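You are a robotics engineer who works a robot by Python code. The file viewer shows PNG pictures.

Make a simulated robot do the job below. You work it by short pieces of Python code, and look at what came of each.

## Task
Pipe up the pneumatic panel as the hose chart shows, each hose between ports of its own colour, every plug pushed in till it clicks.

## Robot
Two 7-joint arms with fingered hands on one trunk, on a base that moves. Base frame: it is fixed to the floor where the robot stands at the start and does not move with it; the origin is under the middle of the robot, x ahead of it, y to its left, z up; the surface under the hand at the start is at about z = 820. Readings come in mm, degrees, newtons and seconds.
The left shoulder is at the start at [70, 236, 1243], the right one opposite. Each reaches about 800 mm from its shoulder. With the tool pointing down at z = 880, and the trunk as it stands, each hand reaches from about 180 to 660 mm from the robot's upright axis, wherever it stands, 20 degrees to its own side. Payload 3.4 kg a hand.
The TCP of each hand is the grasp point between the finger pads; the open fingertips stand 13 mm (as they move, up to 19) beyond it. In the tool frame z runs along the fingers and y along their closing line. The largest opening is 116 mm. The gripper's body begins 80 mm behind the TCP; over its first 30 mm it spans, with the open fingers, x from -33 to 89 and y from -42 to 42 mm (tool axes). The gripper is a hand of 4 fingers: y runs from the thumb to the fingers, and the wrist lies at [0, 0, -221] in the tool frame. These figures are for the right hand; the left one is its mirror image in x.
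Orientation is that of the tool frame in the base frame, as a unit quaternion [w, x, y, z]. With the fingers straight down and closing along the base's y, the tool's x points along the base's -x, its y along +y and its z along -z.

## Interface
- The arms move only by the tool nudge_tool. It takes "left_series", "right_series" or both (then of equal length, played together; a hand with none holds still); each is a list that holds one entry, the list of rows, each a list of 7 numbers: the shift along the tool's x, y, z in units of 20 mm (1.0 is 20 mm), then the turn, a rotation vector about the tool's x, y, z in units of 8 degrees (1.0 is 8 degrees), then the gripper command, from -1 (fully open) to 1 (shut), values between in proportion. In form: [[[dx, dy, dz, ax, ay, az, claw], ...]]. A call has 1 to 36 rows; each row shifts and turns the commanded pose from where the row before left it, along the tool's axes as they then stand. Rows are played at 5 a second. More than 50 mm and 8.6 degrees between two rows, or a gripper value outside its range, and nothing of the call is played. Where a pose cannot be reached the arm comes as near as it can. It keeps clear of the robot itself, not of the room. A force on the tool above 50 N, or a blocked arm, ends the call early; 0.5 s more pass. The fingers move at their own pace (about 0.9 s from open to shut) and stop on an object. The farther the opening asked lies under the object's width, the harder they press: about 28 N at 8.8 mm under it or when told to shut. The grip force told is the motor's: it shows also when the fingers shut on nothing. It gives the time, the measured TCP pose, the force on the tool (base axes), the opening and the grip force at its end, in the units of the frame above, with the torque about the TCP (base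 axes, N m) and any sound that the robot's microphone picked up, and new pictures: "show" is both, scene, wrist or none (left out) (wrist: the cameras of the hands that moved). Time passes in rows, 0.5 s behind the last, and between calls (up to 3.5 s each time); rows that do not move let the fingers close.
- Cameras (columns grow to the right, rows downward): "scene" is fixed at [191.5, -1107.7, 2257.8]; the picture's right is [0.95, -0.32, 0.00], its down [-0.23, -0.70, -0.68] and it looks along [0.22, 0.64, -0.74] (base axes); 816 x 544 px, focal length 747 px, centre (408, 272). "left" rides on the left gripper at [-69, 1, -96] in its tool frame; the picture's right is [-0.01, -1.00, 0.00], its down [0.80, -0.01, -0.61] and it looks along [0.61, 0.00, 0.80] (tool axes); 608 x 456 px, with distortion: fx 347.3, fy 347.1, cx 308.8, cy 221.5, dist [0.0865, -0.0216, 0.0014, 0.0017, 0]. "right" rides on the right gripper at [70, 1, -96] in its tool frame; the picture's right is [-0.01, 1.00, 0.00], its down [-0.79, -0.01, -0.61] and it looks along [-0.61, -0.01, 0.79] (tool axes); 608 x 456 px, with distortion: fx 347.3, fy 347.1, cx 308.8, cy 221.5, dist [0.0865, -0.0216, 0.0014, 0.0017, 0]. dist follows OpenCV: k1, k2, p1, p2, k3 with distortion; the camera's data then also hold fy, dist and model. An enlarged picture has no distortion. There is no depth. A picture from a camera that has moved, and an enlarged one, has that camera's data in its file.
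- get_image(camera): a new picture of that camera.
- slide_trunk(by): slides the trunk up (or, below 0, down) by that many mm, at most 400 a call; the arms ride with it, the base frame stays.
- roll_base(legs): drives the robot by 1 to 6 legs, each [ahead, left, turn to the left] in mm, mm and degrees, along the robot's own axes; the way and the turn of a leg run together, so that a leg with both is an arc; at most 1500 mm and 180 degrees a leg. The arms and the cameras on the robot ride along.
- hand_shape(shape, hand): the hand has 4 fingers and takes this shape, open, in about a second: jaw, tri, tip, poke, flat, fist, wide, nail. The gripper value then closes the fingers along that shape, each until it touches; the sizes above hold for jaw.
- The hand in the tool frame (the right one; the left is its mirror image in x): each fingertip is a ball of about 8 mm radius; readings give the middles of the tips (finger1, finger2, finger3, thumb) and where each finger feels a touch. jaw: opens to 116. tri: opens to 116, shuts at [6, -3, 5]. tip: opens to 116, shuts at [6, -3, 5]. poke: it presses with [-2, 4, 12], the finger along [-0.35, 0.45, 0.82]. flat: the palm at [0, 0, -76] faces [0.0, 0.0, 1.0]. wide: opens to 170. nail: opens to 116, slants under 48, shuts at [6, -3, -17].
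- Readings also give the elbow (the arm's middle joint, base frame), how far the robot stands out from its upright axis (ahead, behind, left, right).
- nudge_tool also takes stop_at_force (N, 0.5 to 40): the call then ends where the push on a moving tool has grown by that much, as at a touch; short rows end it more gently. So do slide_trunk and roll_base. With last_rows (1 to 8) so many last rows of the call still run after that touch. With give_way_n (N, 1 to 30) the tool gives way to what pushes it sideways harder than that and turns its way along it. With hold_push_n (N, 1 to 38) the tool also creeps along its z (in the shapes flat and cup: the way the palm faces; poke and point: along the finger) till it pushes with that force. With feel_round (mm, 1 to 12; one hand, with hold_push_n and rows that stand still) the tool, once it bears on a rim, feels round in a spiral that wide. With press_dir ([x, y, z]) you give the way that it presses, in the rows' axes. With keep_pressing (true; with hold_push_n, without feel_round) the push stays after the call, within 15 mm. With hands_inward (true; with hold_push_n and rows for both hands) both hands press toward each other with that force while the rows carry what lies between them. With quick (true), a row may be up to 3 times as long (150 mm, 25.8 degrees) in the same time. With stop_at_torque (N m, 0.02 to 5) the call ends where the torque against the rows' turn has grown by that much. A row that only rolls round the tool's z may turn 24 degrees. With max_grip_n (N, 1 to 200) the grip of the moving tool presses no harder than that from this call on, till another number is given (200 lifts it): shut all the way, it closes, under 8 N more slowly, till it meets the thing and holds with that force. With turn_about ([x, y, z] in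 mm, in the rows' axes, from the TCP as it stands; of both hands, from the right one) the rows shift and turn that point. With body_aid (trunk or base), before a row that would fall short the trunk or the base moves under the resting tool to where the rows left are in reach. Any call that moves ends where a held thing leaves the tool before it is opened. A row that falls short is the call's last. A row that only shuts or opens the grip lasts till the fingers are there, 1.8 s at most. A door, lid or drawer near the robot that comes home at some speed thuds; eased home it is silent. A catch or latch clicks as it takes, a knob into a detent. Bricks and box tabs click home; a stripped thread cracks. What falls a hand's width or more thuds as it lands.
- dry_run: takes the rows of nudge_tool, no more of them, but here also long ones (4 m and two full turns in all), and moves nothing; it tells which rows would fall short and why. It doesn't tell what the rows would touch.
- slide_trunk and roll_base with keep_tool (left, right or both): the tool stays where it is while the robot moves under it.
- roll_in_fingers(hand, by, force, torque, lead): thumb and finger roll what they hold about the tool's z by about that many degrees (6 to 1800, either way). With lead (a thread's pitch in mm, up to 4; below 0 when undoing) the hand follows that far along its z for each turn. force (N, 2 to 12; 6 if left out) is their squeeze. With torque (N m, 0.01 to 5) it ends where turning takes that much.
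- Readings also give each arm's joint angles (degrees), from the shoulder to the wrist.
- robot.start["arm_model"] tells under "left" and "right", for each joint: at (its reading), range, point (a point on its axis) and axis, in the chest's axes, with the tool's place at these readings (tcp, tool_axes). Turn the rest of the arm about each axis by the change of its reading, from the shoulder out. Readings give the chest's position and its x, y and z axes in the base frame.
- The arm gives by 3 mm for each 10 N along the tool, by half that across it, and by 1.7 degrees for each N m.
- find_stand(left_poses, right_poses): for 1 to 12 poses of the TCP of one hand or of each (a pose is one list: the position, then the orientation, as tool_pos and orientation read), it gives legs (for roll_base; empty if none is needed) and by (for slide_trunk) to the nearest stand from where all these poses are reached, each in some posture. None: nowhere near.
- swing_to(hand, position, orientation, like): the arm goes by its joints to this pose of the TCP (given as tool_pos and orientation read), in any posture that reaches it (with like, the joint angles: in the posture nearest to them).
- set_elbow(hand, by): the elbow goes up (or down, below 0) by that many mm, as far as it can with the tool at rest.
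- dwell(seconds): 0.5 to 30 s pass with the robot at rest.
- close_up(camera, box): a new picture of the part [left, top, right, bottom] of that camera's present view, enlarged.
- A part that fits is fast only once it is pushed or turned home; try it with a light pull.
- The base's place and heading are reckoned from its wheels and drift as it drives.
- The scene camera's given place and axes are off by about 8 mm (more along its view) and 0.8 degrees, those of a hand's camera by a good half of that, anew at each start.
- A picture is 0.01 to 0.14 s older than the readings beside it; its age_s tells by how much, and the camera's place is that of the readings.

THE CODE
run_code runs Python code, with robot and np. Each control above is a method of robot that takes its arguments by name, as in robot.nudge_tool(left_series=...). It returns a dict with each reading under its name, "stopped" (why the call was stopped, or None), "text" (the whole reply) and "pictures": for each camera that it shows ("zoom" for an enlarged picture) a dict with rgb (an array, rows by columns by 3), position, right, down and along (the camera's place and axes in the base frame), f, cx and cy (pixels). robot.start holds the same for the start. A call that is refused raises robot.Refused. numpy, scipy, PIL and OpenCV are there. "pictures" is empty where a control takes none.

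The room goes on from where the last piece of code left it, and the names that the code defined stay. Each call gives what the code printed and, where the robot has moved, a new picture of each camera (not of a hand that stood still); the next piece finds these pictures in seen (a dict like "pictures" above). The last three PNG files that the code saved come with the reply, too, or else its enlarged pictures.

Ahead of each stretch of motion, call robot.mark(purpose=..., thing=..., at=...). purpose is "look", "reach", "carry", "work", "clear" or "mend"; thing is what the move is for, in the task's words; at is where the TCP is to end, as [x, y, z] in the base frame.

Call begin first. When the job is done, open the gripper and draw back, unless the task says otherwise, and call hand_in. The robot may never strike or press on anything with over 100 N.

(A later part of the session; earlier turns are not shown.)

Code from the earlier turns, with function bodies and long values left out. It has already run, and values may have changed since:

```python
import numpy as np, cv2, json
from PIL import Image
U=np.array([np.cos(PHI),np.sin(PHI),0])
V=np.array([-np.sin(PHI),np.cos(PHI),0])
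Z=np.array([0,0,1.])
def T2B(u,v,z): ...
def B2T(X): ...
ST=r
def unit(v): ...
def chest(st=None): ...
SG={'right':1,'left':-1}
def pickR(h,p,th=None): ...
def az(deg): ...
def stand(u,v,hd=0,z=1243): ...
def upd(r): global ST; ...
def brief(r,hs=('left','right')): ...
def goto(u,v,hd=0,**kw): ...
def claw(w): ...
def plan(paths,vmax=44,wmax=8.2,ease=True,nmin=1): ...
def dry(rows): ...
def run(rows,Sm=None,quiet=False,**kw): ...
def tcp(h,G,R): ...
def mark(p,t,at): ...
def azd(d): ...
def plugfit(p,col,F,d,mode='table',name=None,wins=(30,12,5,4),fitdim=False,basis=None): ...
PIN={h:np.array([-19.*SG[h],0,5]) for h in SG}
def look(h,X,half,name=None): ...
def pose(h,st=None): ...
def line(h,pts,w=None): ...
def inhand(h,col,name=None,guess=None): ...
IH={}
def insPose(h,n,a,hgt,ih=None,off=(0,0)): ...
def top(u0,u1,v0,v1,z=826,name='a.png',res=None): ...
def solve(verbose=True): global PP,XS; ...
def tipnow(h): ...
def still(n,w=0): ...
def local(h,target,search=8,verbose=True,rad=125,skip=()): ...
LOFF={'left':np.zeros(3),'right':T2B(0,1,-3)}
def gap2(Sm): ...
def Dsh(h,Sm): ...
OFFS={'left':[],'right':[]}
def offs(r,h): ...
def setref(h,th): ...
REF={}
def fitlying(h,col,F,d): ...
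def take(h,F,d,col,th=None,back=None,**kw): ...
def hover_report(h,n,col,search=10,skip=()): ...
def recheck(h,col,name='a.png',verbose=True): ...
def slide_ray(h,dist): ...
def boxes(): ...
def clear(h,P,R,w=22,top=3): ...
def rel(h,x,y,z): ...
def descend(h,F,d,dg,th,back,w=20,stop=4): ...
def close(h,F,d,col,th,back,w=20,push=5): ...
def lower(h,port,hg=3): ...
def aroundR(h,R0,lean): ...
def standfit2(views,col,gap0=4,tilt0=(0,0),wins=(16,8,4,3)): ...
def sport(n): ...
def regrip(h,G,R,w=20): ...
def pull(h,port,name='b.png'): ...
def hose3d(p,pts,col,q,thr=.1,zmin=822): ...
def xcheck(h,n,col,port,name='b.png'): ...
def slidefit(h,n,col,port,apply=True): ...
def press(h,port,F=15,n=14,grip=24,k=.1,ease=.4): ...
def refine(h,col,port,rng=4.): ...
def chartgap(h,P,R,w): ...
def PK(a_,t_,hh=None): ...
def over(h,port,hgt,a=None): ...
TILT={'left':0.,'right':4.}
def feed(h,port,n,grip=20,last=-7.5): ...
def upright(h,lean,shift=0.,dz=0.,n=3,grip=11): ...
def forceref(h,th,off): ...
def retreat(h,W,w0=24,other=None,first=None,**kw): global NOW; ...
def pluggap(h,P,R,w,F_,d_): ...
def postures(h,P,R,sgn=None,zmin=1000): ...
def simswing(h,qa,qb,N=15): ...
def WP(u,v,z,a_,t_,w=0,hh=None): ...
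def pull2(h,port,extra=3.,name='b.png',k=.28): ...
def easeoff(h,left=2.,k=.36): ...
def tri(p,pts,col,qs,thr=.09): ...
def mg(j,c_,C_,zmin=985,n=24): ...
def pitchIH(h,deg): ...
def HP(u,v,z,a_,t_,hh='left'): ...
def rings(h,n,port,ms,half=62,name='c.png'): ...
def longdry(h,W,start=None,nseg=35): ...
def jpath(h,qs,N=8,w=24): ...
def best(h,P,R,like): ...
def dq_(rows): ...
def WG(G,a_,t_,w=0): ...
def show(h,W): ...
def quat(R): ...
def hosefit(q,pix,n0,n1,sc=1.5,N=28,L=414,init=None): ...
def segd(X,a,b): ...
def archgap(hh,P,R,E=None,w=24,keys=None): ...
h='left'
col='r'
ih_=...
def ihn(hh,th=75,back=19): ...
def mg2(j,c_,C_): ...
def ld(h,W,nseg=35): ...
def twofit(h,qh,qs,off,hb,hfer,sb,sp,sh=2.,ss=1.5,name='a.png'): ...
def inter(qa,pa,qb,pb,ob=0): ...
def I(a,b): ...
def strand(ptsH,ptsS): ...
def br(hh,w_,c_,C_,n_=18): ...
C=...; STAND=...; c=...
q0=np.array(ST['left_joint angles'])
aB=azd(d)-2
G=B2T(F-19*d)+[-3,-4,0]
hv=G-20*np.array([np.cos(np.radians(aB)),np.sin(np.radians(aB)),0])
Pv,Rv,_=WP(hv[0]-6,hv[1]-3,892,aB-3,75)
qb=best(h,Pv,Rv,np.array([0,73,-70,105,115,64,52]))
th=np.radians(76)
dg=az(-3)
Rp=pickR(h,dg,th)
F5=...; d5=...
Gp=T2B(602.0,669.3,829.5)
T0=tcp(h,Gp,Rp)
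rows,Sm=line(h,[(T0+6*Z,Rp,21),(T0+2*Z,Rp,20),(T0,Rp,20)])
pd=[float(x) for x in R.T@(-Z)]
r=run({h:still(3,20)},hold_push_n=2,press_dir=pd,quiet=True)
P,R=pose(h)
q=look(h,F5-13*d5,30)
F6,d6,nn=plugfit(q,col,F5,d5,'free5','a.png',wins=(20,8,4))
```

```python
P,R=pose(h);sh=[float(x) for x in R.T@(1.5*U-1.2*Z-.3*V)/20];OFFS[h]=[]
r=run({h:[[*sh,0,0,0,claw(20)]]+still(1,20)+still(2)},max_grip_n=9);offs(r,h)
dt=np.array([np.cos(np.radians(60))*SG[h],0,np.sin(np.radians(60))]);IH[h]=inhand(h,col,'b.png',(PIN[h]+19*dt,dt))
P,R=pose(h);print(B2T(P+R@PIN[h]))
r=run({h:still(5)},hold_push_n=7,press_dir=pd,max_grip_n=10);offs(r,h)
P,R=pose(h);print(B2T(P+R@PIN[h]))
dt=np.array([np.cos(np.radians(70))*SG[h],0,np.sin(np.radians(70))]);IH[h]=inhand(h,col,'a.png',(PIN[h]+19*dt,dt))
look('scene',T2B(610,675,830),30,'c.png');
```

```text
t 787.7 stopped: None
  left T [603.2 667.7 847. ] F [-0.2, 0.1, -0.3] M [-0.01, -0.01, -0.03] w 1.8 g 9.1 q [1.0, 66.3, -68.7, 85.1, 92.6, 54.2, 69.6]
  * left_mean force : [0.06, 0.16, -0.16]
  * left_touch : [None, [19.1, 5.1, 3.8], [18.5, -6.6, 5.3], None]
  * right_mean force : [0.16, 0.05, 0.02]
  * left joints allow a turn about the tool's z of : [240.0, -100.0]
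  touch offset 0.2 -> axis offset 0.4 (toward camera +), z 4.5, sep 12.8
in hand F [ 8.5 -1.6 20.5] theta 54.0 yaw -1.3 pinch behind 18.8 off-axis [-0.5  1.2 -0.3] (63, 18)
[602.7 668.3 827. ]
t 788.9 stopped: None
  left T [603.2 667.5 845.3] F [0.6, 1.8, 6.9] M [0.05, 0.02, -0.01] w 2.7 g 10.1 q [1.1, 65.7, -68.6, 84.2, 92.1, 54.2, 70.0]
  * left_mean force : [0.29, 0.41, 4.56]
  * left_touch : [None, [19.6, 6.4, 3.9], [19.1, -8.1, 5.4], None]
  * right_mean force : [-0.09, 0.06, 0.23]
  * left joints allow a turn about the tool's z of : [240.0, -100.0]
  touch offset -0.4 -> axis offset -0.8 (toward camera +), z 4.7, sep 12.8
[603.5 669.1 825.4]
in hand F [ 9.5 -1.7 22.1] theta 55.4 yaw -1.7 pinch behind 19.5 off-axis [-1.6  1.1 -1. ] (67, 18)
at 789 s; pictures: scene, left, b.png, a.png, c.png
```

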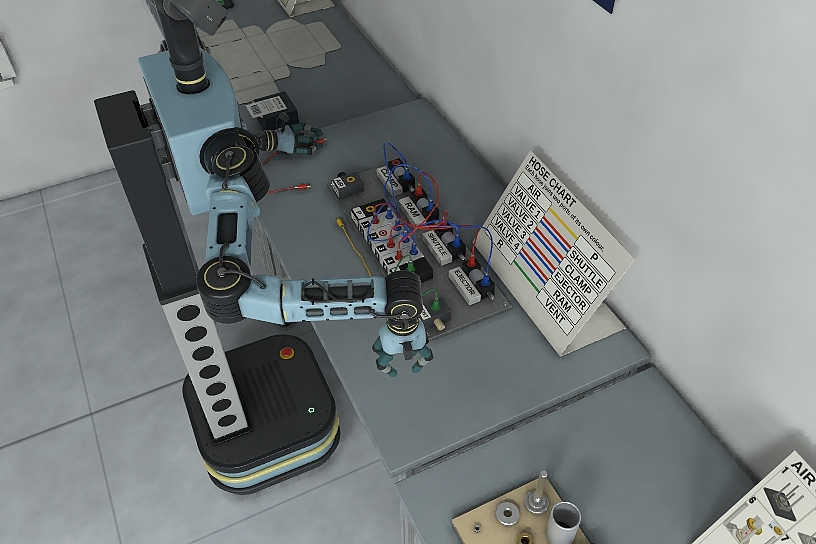

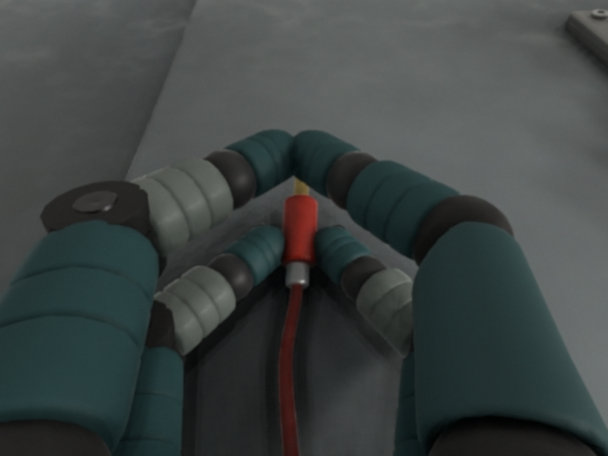

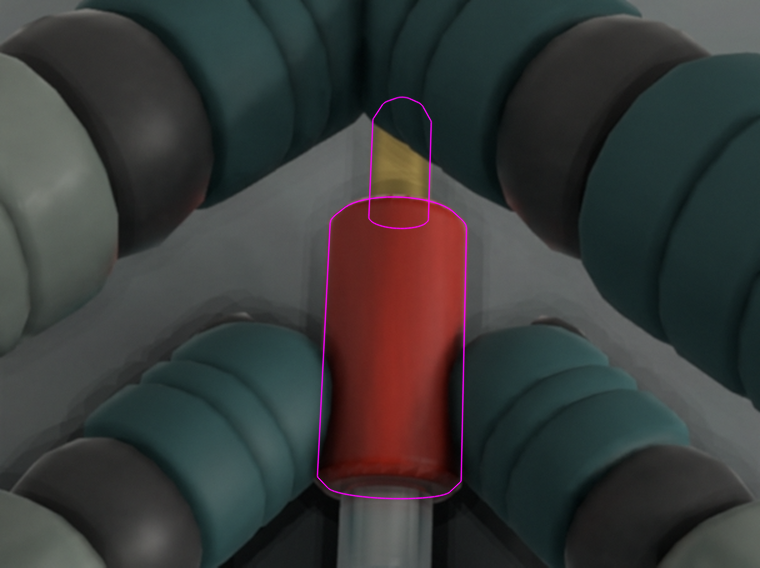

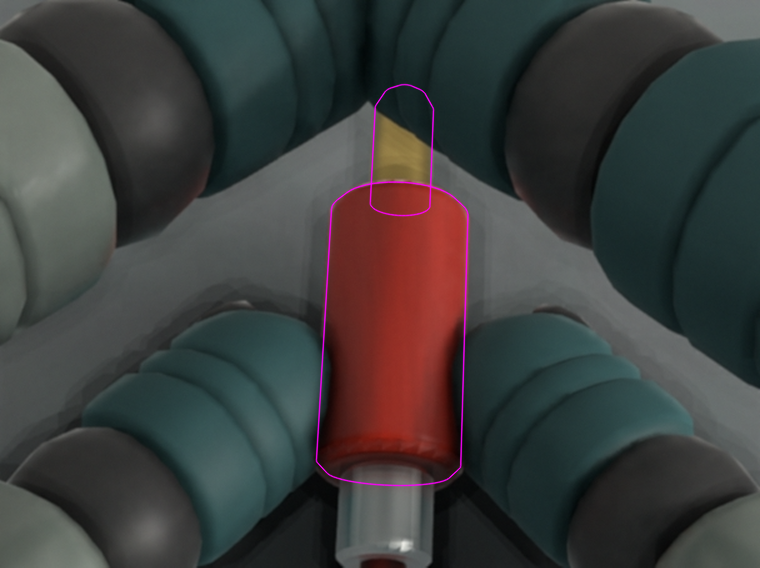

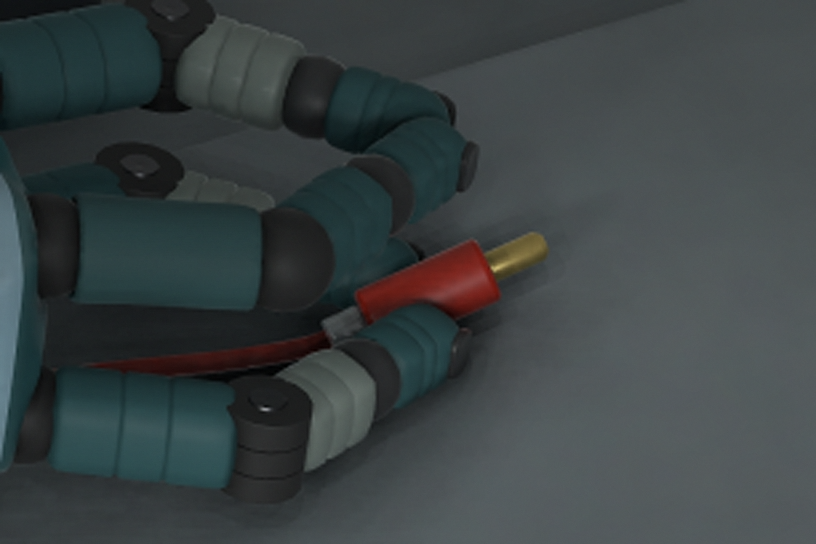

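```python
Ft,dt=IH[h];forceref(h,np.radians(61),-1.0);n='CLr'
P,R=pose(h)
W=[(P+14*Z,R,0),WP(612,655,885,-3,60),WP(635,600,945,-4,28),WP(655,520,985,-4,-5),WP(660,490,988,-4,-16)]
rows,Sm=plan({h:W},vmax=42);print(dq_(rows),Dsh(h,Sm))
for w_ in W:br(h,w_,c,C)
q0=np.array(ST['left_joint angles']);qb=best(h,W[-1][0],W[-1][1],np.array([60,50,-80,95,85,-90,130]));print(qb.round());print(simswing(h,q0,qb,9))
```

```text
ref [10.1 -1.7 23. ] behind 20.1
every row is in reach [470, 446, 404, 374, 352, 342, 342, 353, 371, 396, 427, 460, 487, 501]
[604. 669. 839.] 457 (131, 'plate') [(56, [7, 69, -76, 87, 96, 56, 69]), (3, [159, 119, 144, 87, 80, 43, 70]), (28, [-26, 6, 27, 87, 120, -31, -22])]
[612. 655. 885.] 380 (136, 'plate') [(34, [-29, 79, -26, 110, 125, 30, 39]), (34, [-31, 12, 23, 110, 55, -30, 51])]
[635. 600. 945.] 348 (135, 'airknob') [(26, [-6, 62, -11, 118, 44, -64, 120]), (9, [-48, 137, -1, 118, 24, -18, -157])]
[655. 520. 985.] 453 (123, 'AIR') [(33, [94, 48, -113, 89, 97, -73, 126])]
[660. 490. 988.] 501 (111, 'CL') [(29, [87, 36, -107, 72, 102, -86, 121])]
[ 72.  37. -82.  72.  86. -97. 122.]
[([600.0, 667.0, 847.0], (124, 'plate'), 819), ([639.0, 615.0, 818.0], (75, 'plate'), 787), ([667.0, 563.0, 803.0], (29, 'plate'), 771), ([685.0, 518.0, 801.0], (-10, 'plate'), 769), ([694.0, 483.0, 812.0], (-9, 'plate'), 782), ([695.0, 464.0, 835.0], (-9, 'CLlabel'), 809), ([692.0, 459.0, 871.0], (12, 'CLlabel'), 850), ([687.0, 469.0, 922.0], (53, 'CL'), 902), ([680.0, 489.0, 987.0], (111, 'CL'), 969)]
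at 789 s; pictures: scene
```

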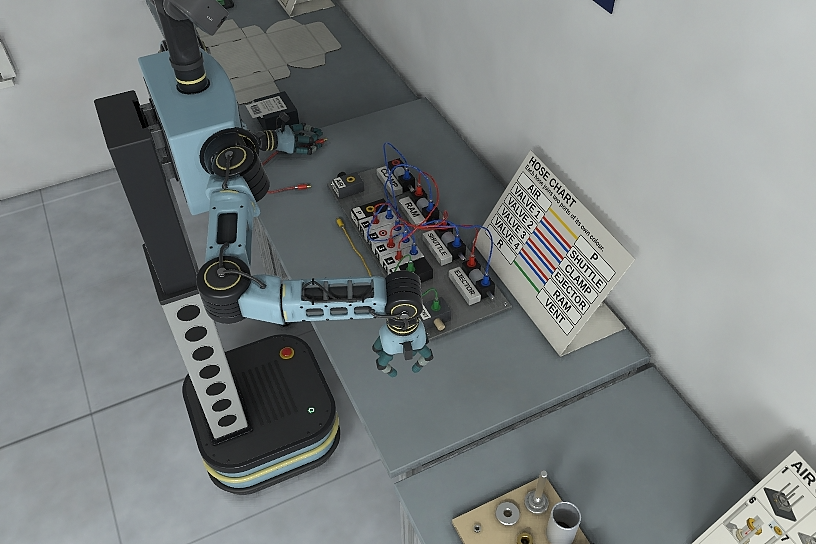

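```python
mark('carry','red hose plug to CLAMP red',insPose(h,'CLr',0,0)[0])
r=run(rows,Sm,max_grip_n=12);recheck(h,col,'a.png')
top(330,800,380,740,name='b.png');
```

```text
t 794.1 stopped: None
  left T [680.8 487.6 988.2] F [0.1, 0.1, -0.8] M [0.0, -0.04, 0.0] w 2.7 g 11.3 q [53.2, 31.1, -49.8, 73.9, 62.8, -111.1, 119.1]
  * left_touch : [None, [18.9, 4.9, 3.7], [19.0, -8.4, 4.2], None]
  * left joints allow a turn about the tool's z of : [290.0, -50.0]
  err left [-0.9  1.5 -0.2] 0.3
  recheck: pitch -8.5 lateral -0.2 yaw 0.6 axial 0.1 61 14
at 796 s; pictures: scene, left, a.png, b.png
```

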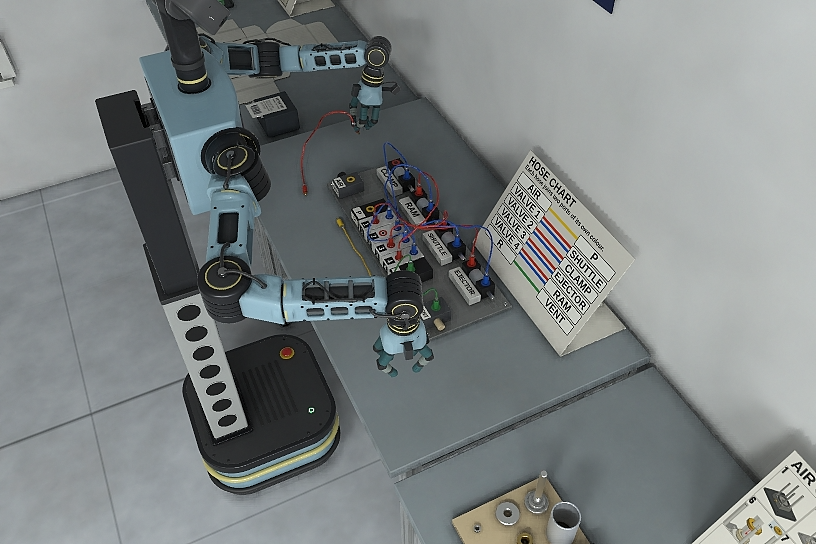

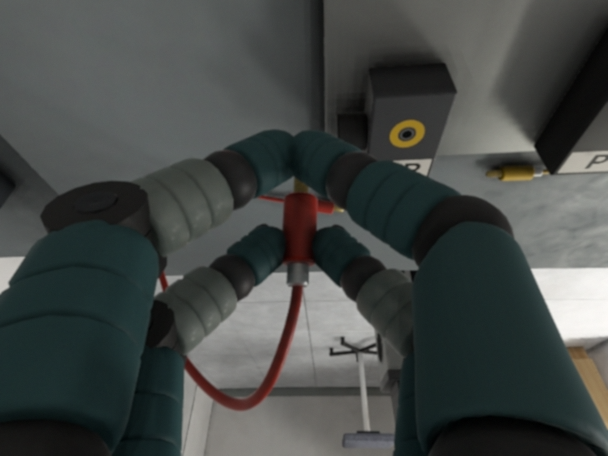

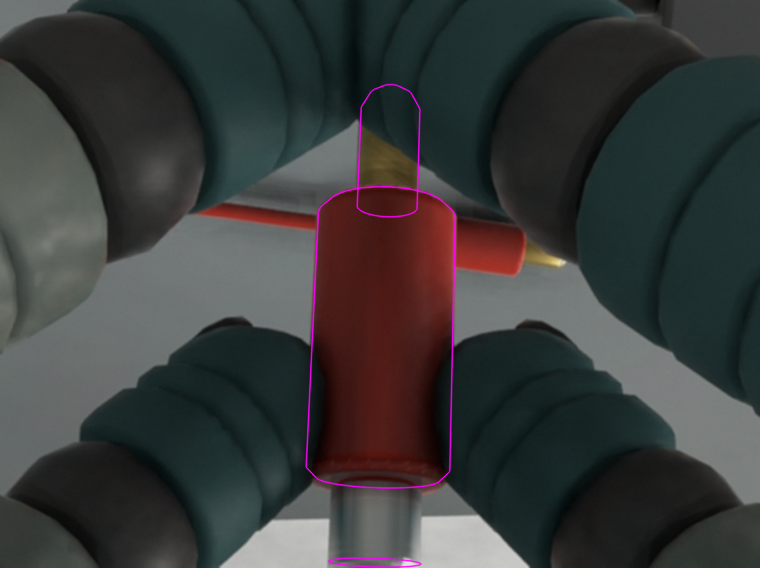

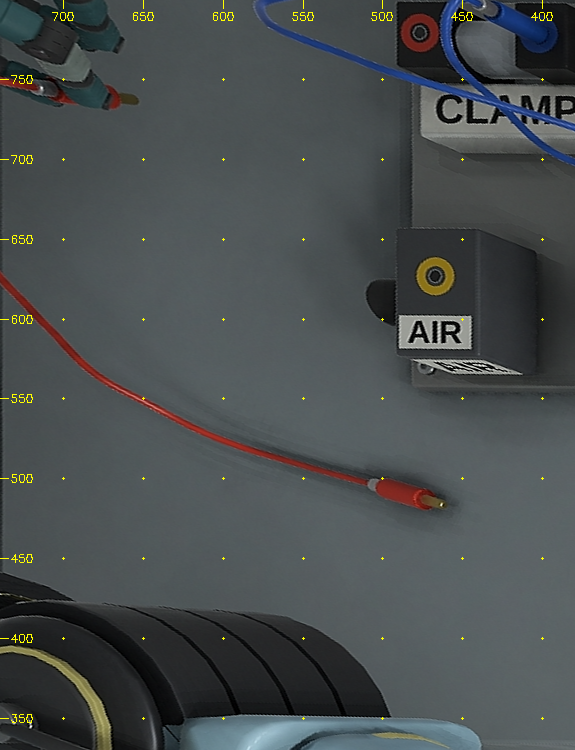

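```python
print(IH[h],np.degrees(np.arctan2(IH[h][1][2],-IH[h][1][0])))
pt=PP[n]+LOFF[h]
for tl in(8,12):
    TILT[h]=tl
    for hg in(30,0,-5):
        Pq,Rq=over(h,PP[n],hg);print(tl,hg,'lean %.0f'%np.degrees(np.arccos(-Rq[2,2])),clear(h,Pq,Rq,12,2))
    for st in[(280,268,-1.5,1311),(300,268,-1.5,1311),(300,268,-1.5,1280),(320,268,-1.5,1311)]:
        print('  ',st,end=' ');br(h,(Pq,Rq),*stand(*st))
for st in[(300,268,-1.5,1311),(300,268,-1.5,1280),(320,268,-1.5,1311),(280,268,-1.5,1311)]:
    print(st);c_,C_=stand(*st)
    for w_ in[WP(505,490,827,-115,75),WP(505,490,827,-135,75),WP(540,350,950,-150,25),(*insPose(h,'V2r',-174,-6,ih_),0)]:br(h,w_,c_,C_)
```

```text
(array([ 7.6, -1.7, 21.5]), array([-0.6, -0. ,  0.8])) 52.53867842629874
8 30 lean 29 [(37, 'CL', 27), (41, 'CLbarrel', 27)]
8 0 lean 29 [(8, 'CL', 27), (13, 'CLbarrel', 27)]
8 -5 lean 29 [(4, 'CL', 27), (9, 'CLbarrel', 27)]
   (280, 268, -1.5, 1311) [754. 432. 896.] 576 (4, 'CL') [(21, [70, 5, -107, 24, 106, -93, 106]), (9, [56, -14, 31, 24, 144, 106, -91])]
   (300, 268, -1.5, 1311) [754. 432. 896.] 558 (4, 'CL') [(26, [74, 14, -113, 43, 111, -88, 114]), (2, [45, -17, 23, 43, 148, 113, -95])]
   (300, 268, -1.5, 1280) [754. 432. 896.] 546 (4, 'CL') [(26, [80, 16, -117, 51, 116, -88, 117])]
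   (320, 268, -1.5, 1311) [754. 432. 896.] 540 (4, 'CL') [(30, [77, 18, -116, 54, 113, -84, 119])]
12 30 lean 25 [(39, 'CL', 27), (42, 'plugCLb', 31)]
12 0 lean 25 [(10, 'CL', 27), (15, 'CLbarrel', 27)]
12 -5 lean 25 [(5, 'CL', 27), (10, 'CLbarrel', 27)]
   (280, 268, -1.5, 1311) [752. 432. 896.] 558 (5, 'CL') [(29, [75, 13, -113, 42, 110, -85, 114]), (5, [46, -17, 23, 42, 149, 110, -95])]
   (300, 268, -1.5, 1311) [752. 432. 896.] 540 (5, 'CL') [(30, [78, 18, -117, 54, 112, -82, 119]), (0, [39, -18, 19, 54, 151, 114, -96])]
   (300, 268, -1.5, 1280) [752. 432. 896.] 528 (5, 'CL') [(26, [84, 20, -120, 60, 116, -82, 121])]
   (320, 268, -1.5, 1311) [752. 432. 896.] 522 (5, 'CL') [(27, [81, 21, -120, 63, 113, -78, 123])]
(300, 268, -1.5, 1311)
[505. 490. 827.] 495 (3, 'plate') [(31, [2, 56, -51, 74, 132, -84, -49]), (2, [61, 1, 145, 74, 80, 103, 69])]
[505. 490. 827.] 511 (-5, 'plate') [(25, [37, 52, -95, 67, 139, -87, -56]), (5, [55, -12, 126, 67, 83, 110, 68])]
[540. 350. 950.] 295 (79, 'valves') [(13, [47, 49, -80, 130, 78, -82, 19])]
[600. 182. 894.] 413 (2, 'plugV3r') [(21, [59, -2, -107, 101, 43, -89, 28]), (5, [-3, -10, -60, 101, 158, 101, 152])]
(300, 268, -1.5, 1280)
[505. 490. 827.] 470 (3, 'plate') [(29, [0, 63, -50, 83, 135, -81, -46]), (5, [66, -3, 142, 83, 80, 106, 65])]
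[505. 490. 827.] 487 (-5, 'plate') [(22, [21, 56, -67, 77, 126, -93, -46]), (6, [68, -9, 140, 77, 68, 102, 66])]
[540. 350. 950.] 281 (79, 'valves') [(10, [54, 49, -81, 134, 83, -82, 22])]
[600. 182. 894.] 398 (2, 'plugV3r') [(20, [66, -3, -107, 105, 50, -90, 31]), (0, [2, -9, -64, 105, 163, 108, 155])]
(320, 268, -1.5, 1311)
[505. 490. 827.] 487 (3, 'plate') [(32, [-3, 58, -48, 77, 131, -82, -50]), (1, [61, 1, 145, 77, 79, 102, 65])]
[505. 490. 827.] 501 (-5, 'plate') [(26, [35, 55, -95, 72, 138, -84, -56]), (6, [54, -14, 126, 72, 83, 109, 64])]
[540. 350. 950.] 280 (79, 'valves') [(10, [48, 50, -83, 134, 76, -80, 22])]
[600. 182. 894.] 406 (2, 'plugV3r') [(20, [58, -3, -108, 103, 43, -91, 31]), (6, [-5, -8, -63, 103, 157, 101, 155])]
(280, 268, -1.5, 1311)
[505. 490. 827.] 504 (3, 'plate') [(29, [7, 55, -54, 70, 132, -85, -48]), (2, [62, 1, 145, 70, 80, 104, 72])]
[505. 490. 827.] 523 (-5, 'plate') [(25, [38, 49, -94, 63, 139, -90, -56]), (3, [55, -11, 126, 63, 83, 111, 72])]
[540. 350. 950.] 311 (79, 'valves') [(17, [47, 47, -77, 127, 79, -84, 16])]
[600. 182. 894.] 420 (2, 'plugV3r') [(22, [59, -1, -105, 99, 43, -88, 24]), (5, [-2, -11, -58, 99, 159, 100, 150])]
at 797 s; pictures: none, as the robot has not moved
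```

```python
r=goto(292,268,-1.5);STAND+=1;brief(r,[h]);c,C=chest()
recheck(h,col,'a.png');port=local(h,n,search=12,skip=());print(B2T(port) if port is not None else None)
top(330,800,380,740,name='b.png');
```

```text
base at [290.6 270.2   0. ] -1.700000000000001 None
t 798.4 stopped: None
  left T [797.8 485.1 985.6] F [-0.1, 0.1, -0.2] M [0.03, -0.03, -0.02] w 2.7 g 11.6 q [53.2, 31.1, -49.9, 73.8, 62.8, -111.0, 119.1]
  * left_touch : [None, [19.0, 4.7, 3.9], [19.5, -7.9, 4.1], None]
  recheck: pitch 1.1 lateral -0.7 yaw 1.1 axial -1.0 68 15
  local shift [-3.  -8.   2.4] rot [0. 0. 0.] [('CLr', 72, 0.1, 11.48), ('CLb', 58, 0.2, 11.55)]
[754.9 422.1 871.6]
at 799 s; pictures: scene, right, left, a.png, b.png
```

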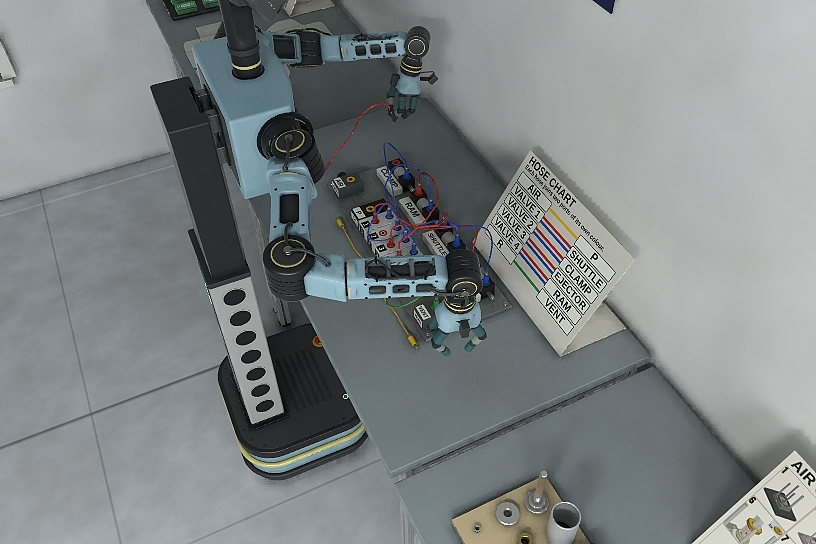

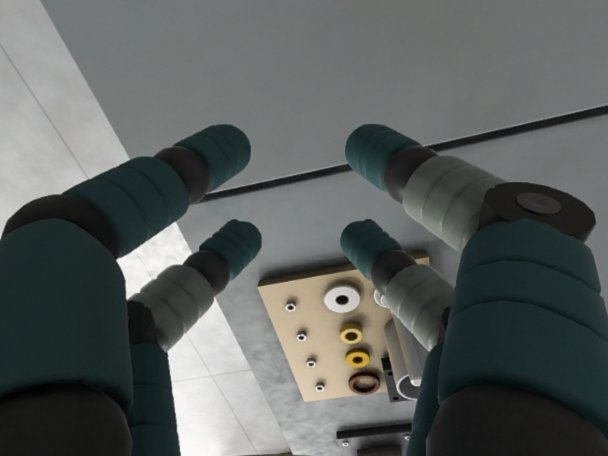

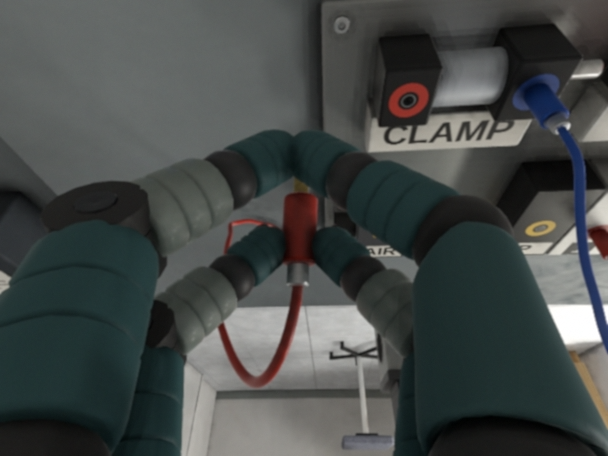

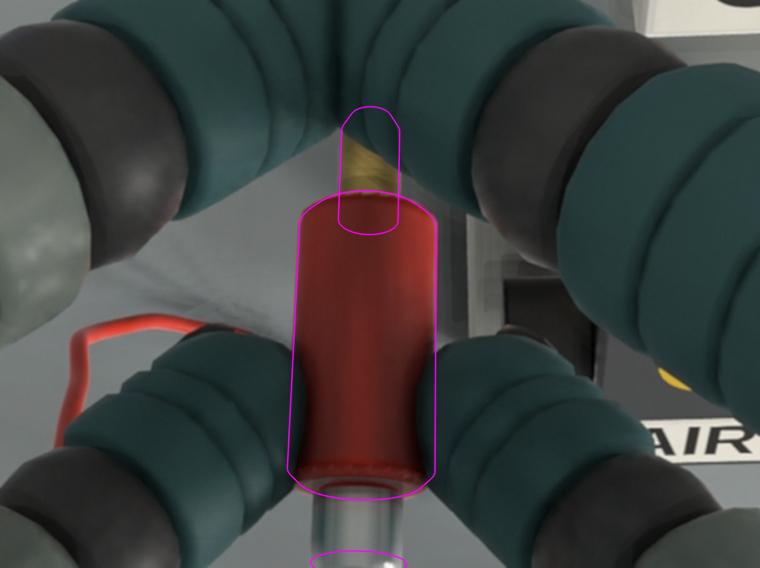

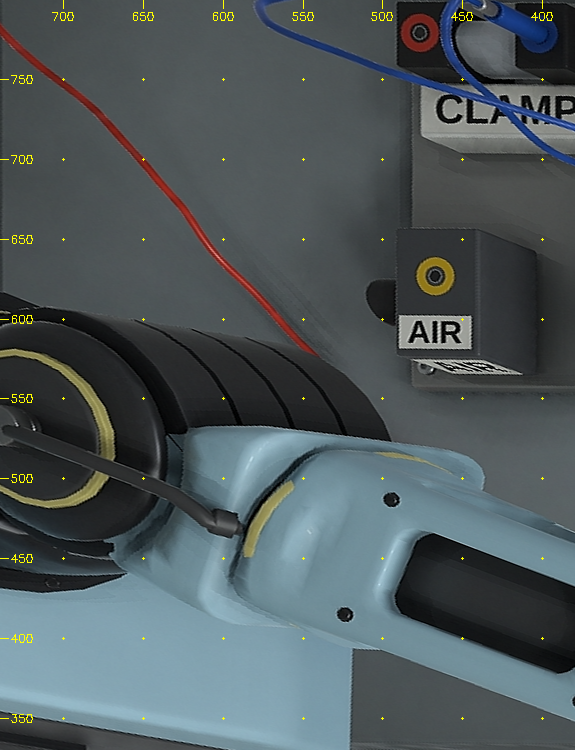

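```python
Ft,dt=REF[h];d56=np.array([np.cos(np.radians(56))*SG[h],-.02,np.sin(np.radians(56))]);IH[h]=(PIN[h]+19.5*d56+np.array([-1.5,-1.2,-1]),unit(d56));TILT[h]=10
P1,R1=over(h,port,55);P2,R2=over(h,port,22);print(np.degrees(np.arccos(-R2[2,2])))
rows,Sm=plan({h:[(P1+10*V+3*U,R1,0),(P2,R2,0)]},vmax=36);print([clear(h,p_,r_,10,1)[0][:2] for p_,r_ in zip(*Sm[h][:2])],[archgap(h,p_,r_,w=10)[0] for p_,r_ in zip(*Sm[h][:2])])
if dry(rows):
    r=run(rows,Sm)
    p2=local(h,n,search=6,skip=());print(B2T(p2-port))
    P,R=pose(h);Ft,dt=IH[h];off=sport(n)-p2
    qh=look(h,P+R@(Ft-10*dt),30);Image.fromarray(qh['rgb']).resize((1216,912),Image.BICUBIC).save('a.png')
    qs=look('scene',P+R@Ft+off-5*Z,26);Image.fromarray(qs['rgb']).resize((1224,816),Image.BICUBIC).save('b.png')
```

```text
24.022356914187775
[(105, 'wall'), (89, 'CL'), (59, 'plugCLb'), (33, 'CL')] [103, 70, 39, 18]
3 rows; every row is in reach
t 800.6 stopped: None
  left T [770.4 421.3 922.7] F [-0.8, 0.4, 0.0] M [-0.02, -0.01, -0.01] w 2.7 g 11.7 q [56.6, 21.1, -66.1, 60.1, 70.3, -103.9, 123.6]
  * left_touch : [None, [18.3, 4.7, 3.7], [18.7, -8.4, 3.7], None]
  * left joints allow a turn about the tool's z of : [290.0, -50.0]
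  err left [ 0.4 -0.6  0.4] 0.3
  local shift [-2.6 -7.4  2.6] rot [-0. -0.  0.] [('CLr', 41, 0.5, 11.42), ('CLb', 57, 0.1, 11.54)]
[0.4 0.6 0.2]
at 801 s; pictures: scene, left, a.png, b.png
```

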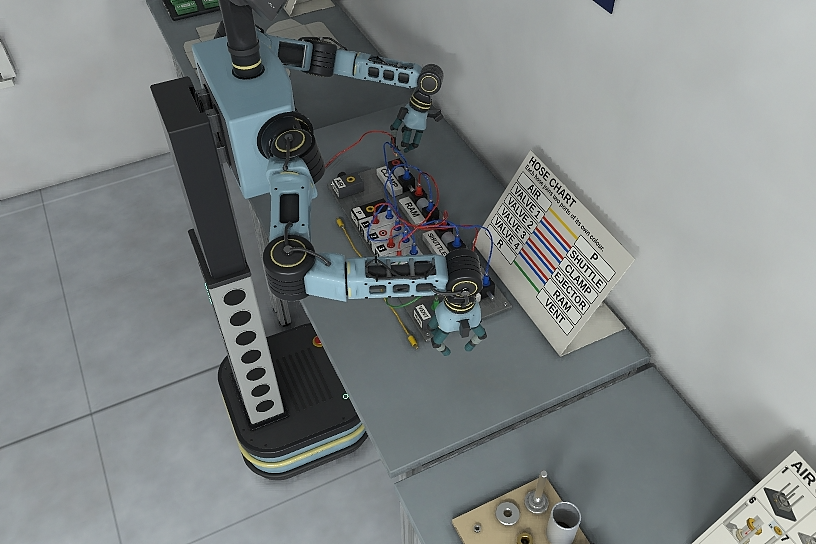

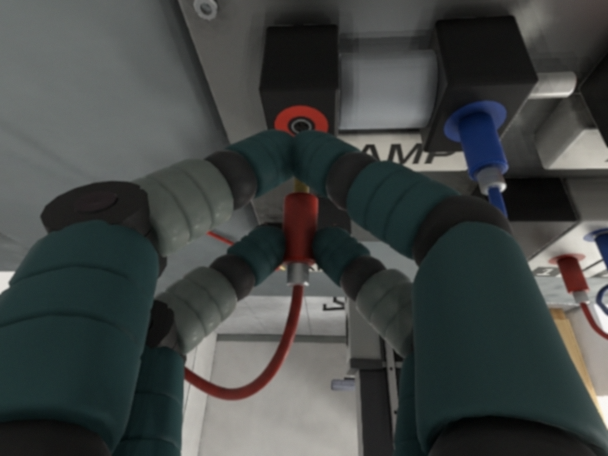

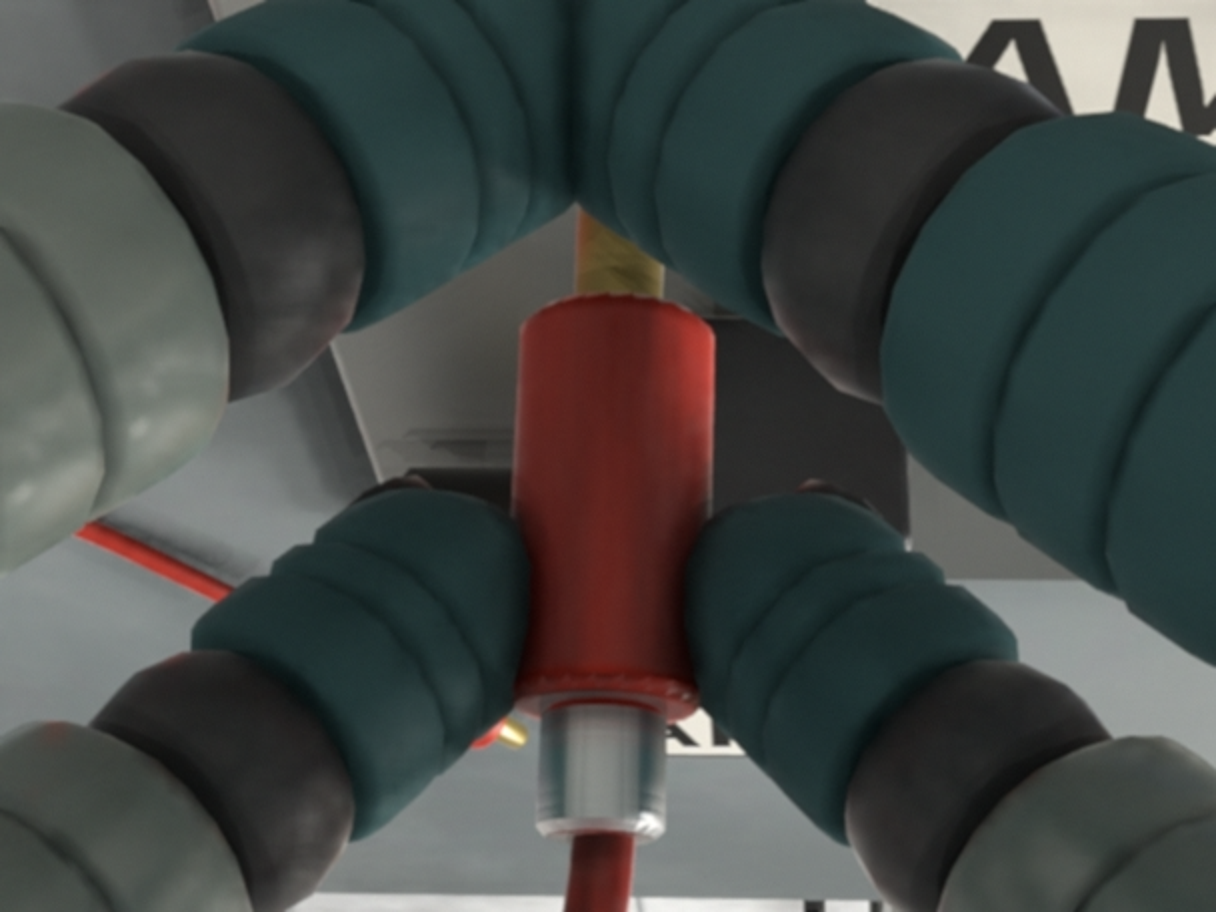

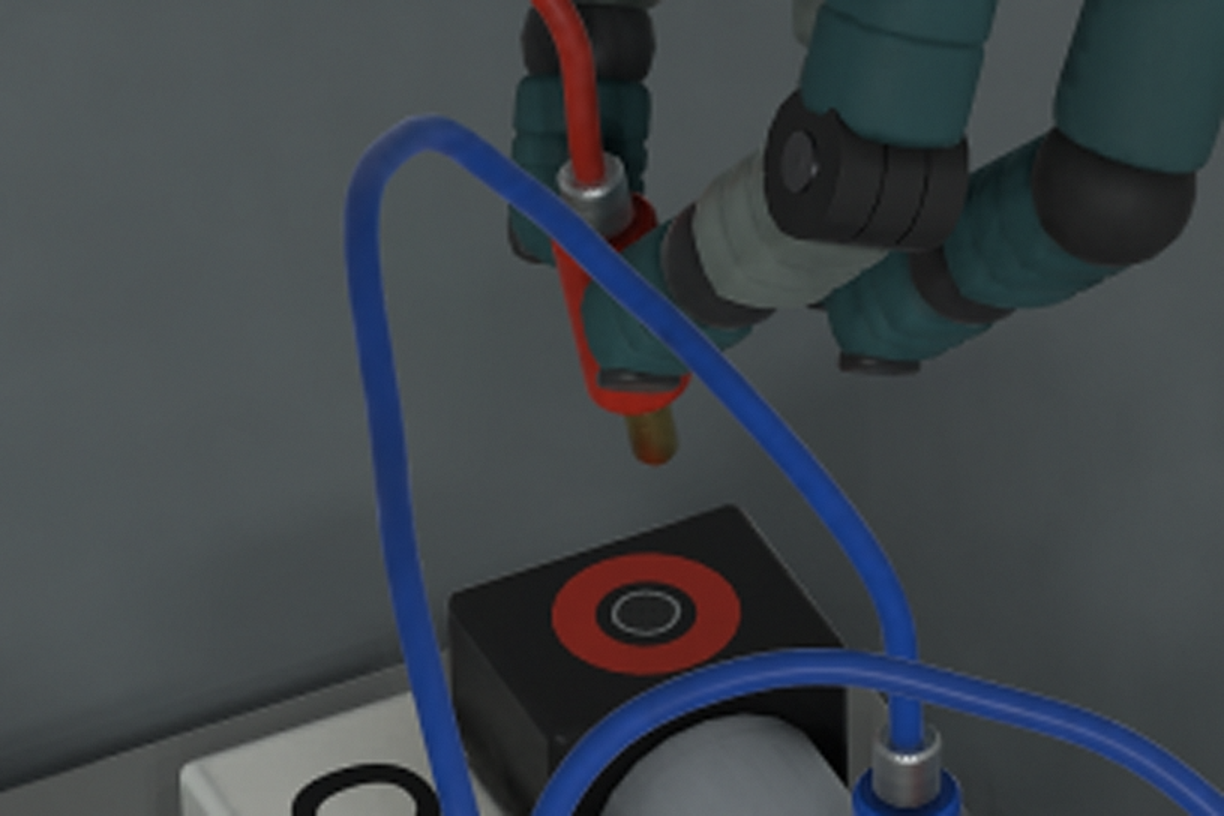

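```python
REF[h]=IH[h];port=p2
ih=twofit(h,qh,qs,off,[(519,345),(515,420),(512,500),(715,345),(714,420),(712,500),(618,293),(560,300),(680,305)],(601,828),[(554,255),(572,330),(590,392),(610,411),(635,415),(668,403),(688,383),(655,215)],[(627,425),(632,448),(673,415),(678,443),(656,466)])
IH[h]=REF[h]=ih;print('port - tip',B2T(port-tipnow(h)[0]),'dir',B2T(tipnow(h)[1])*100)
```

```text
x [-0.5 -0.1 -1.6 -0.2 -0.   0.6 -0.8] res 1.0644656255135487
 in hand [ 6.1 -1.7 18.5] theta 55.6 yaw -1.1 behind 18.5 off [-2.5 -1.4 -1.7]
port - tip [ -1.1   1.5 -23.5] dir [ 17.7  -1.3 -98.4]
at 801 s; pictures: a.png, b.png
```

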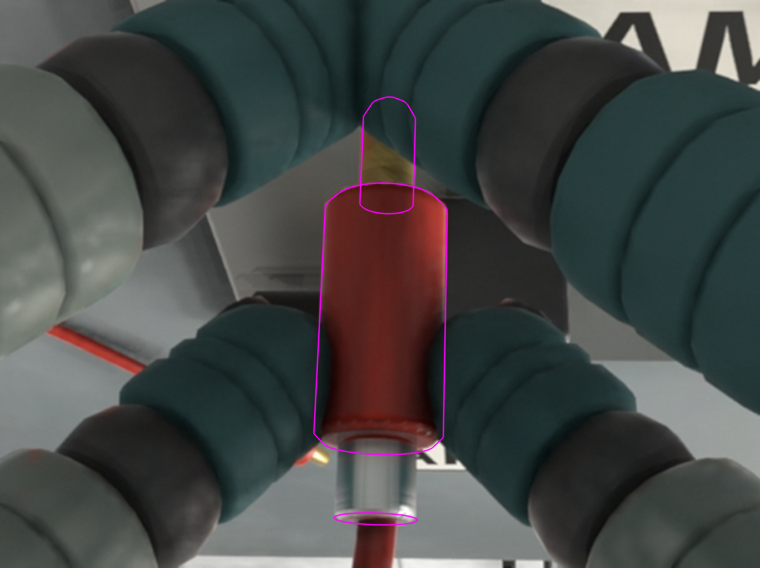

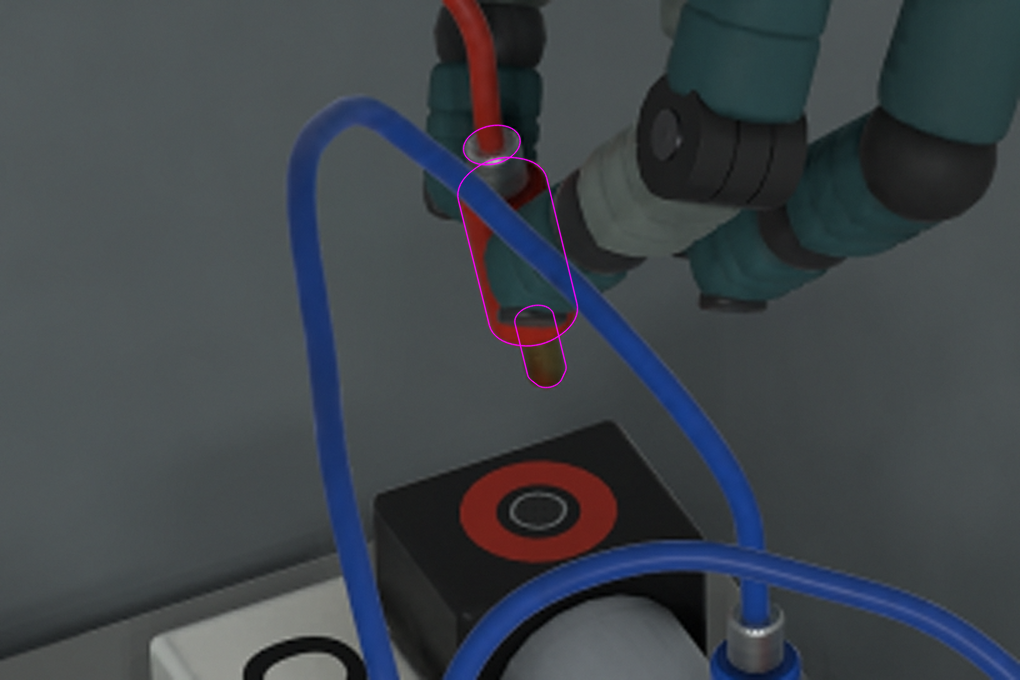

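```python
TILT[h]=8
r=lower(h,port,4)
p2=local(h,n,search=6,skip=());print(B2T(p2-port))
s_=slidefit(h,n,col,p2,apply=False);print('port - tip',B2T(p2-tipnow(h)[0]))
```

```text
err left [0.2 1.9 0.7] 0.2
  port - tip [-0.2 -2.1 -4.8] [0.0, -0.2, 0.8]
  local shift [-1.6 -5.3  2.4] rot [-0. -0. -0.] [('CLb', 57, 0.0, 11.49)]
[ 1.   2.1 -0.2]
  slide -0.9 (range -1.2..-0.5)
port - tip [ 0.8  0.  -4.9]
at 802 s; pictures: scene, left, b.png, a.png
```

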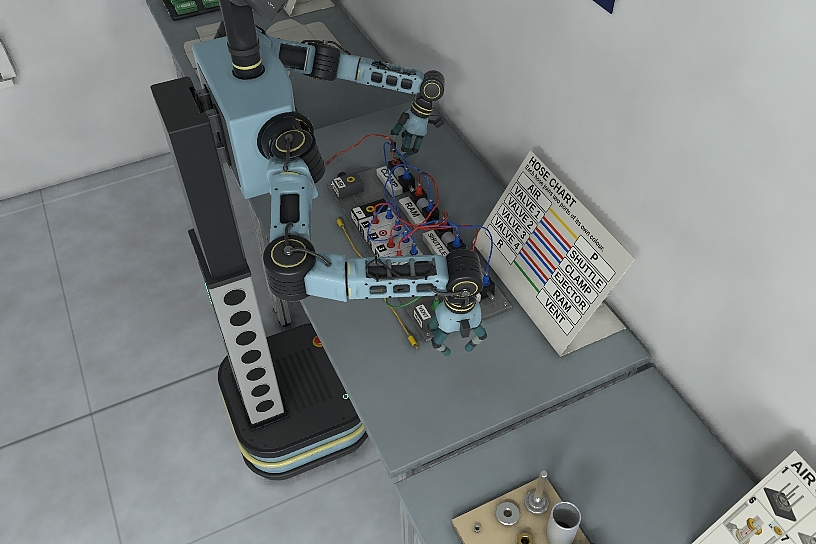

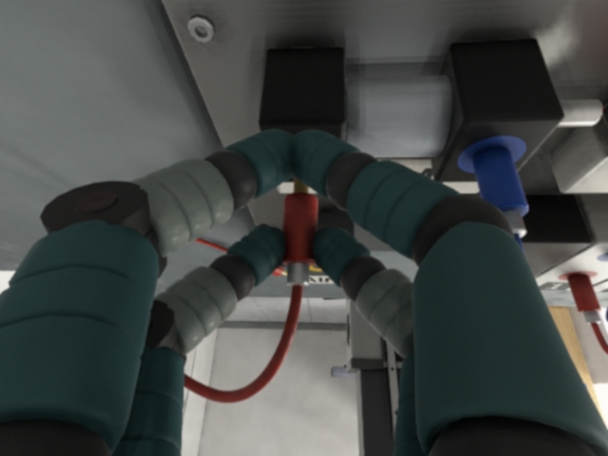

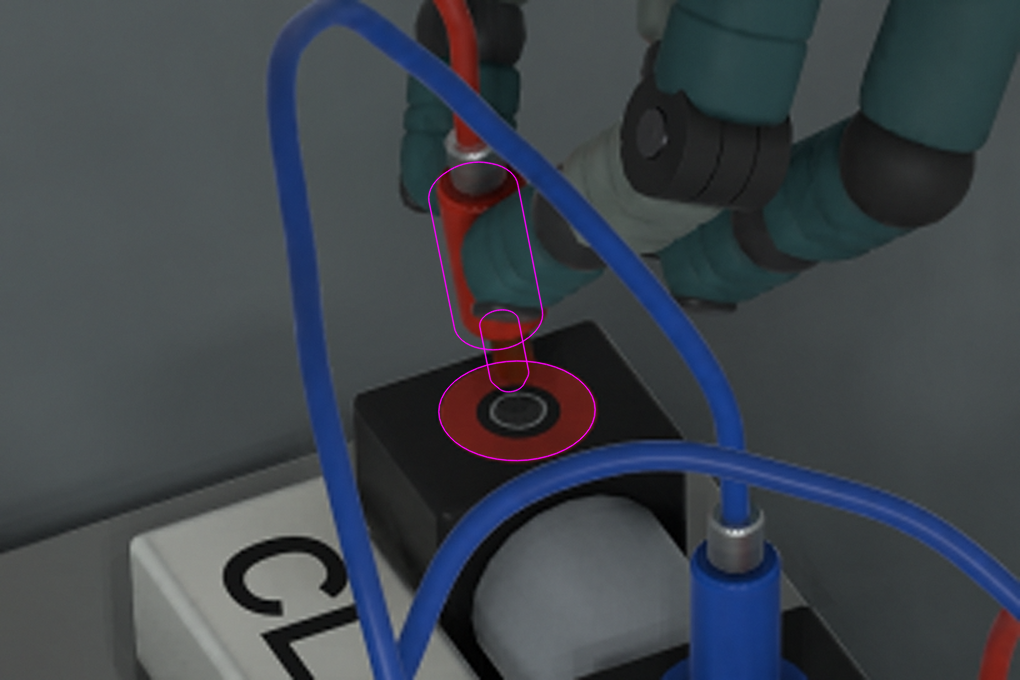

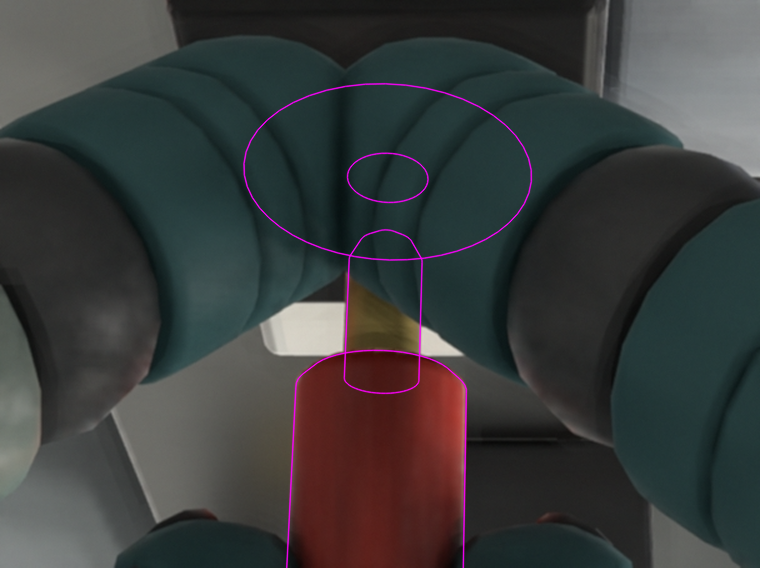

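```python
slide_ray(h,-.9);port=p2
r,e=feed(h,port,n,grip=12,last=-6.5)
look('scene',PP[n]+10*Z,26,'b.png');
```

```text
t 803.7 stopped: stopped in row 6 (left hand): the force on the tool changed by as much as was asked; the commanded pose now lies on the row's line, as far along as the tool got
  left T [770.3 424.5 894.1] F [-0.4, -0.3, 1.4] M [0.01, 0.02, 0.03] w 2.8 g 12.1 q [56.2, 16.5, -67.1, 49.4, 69.0, -101.5, 118.4]
  * left_touch : [None, [19.1, 4.5, 4.1], [17.5, -7.5, 3.5], None]
  * left joints allow a turn about the tool's z of : [290.0, -50.0]
  * stopped in row 6 (left hand) : the force on the tool changed by as much as was asked; the commanded pose now lies on the row's line, as far along as the tool got
  touch offset 0.7 -> axis offset 1.4 (toward camera +), z 3.8, sep 11.8
  tip - port [ 0.3  0.  -5.2]
at 804 s; pictures: scene, left, a.png, b.png
```

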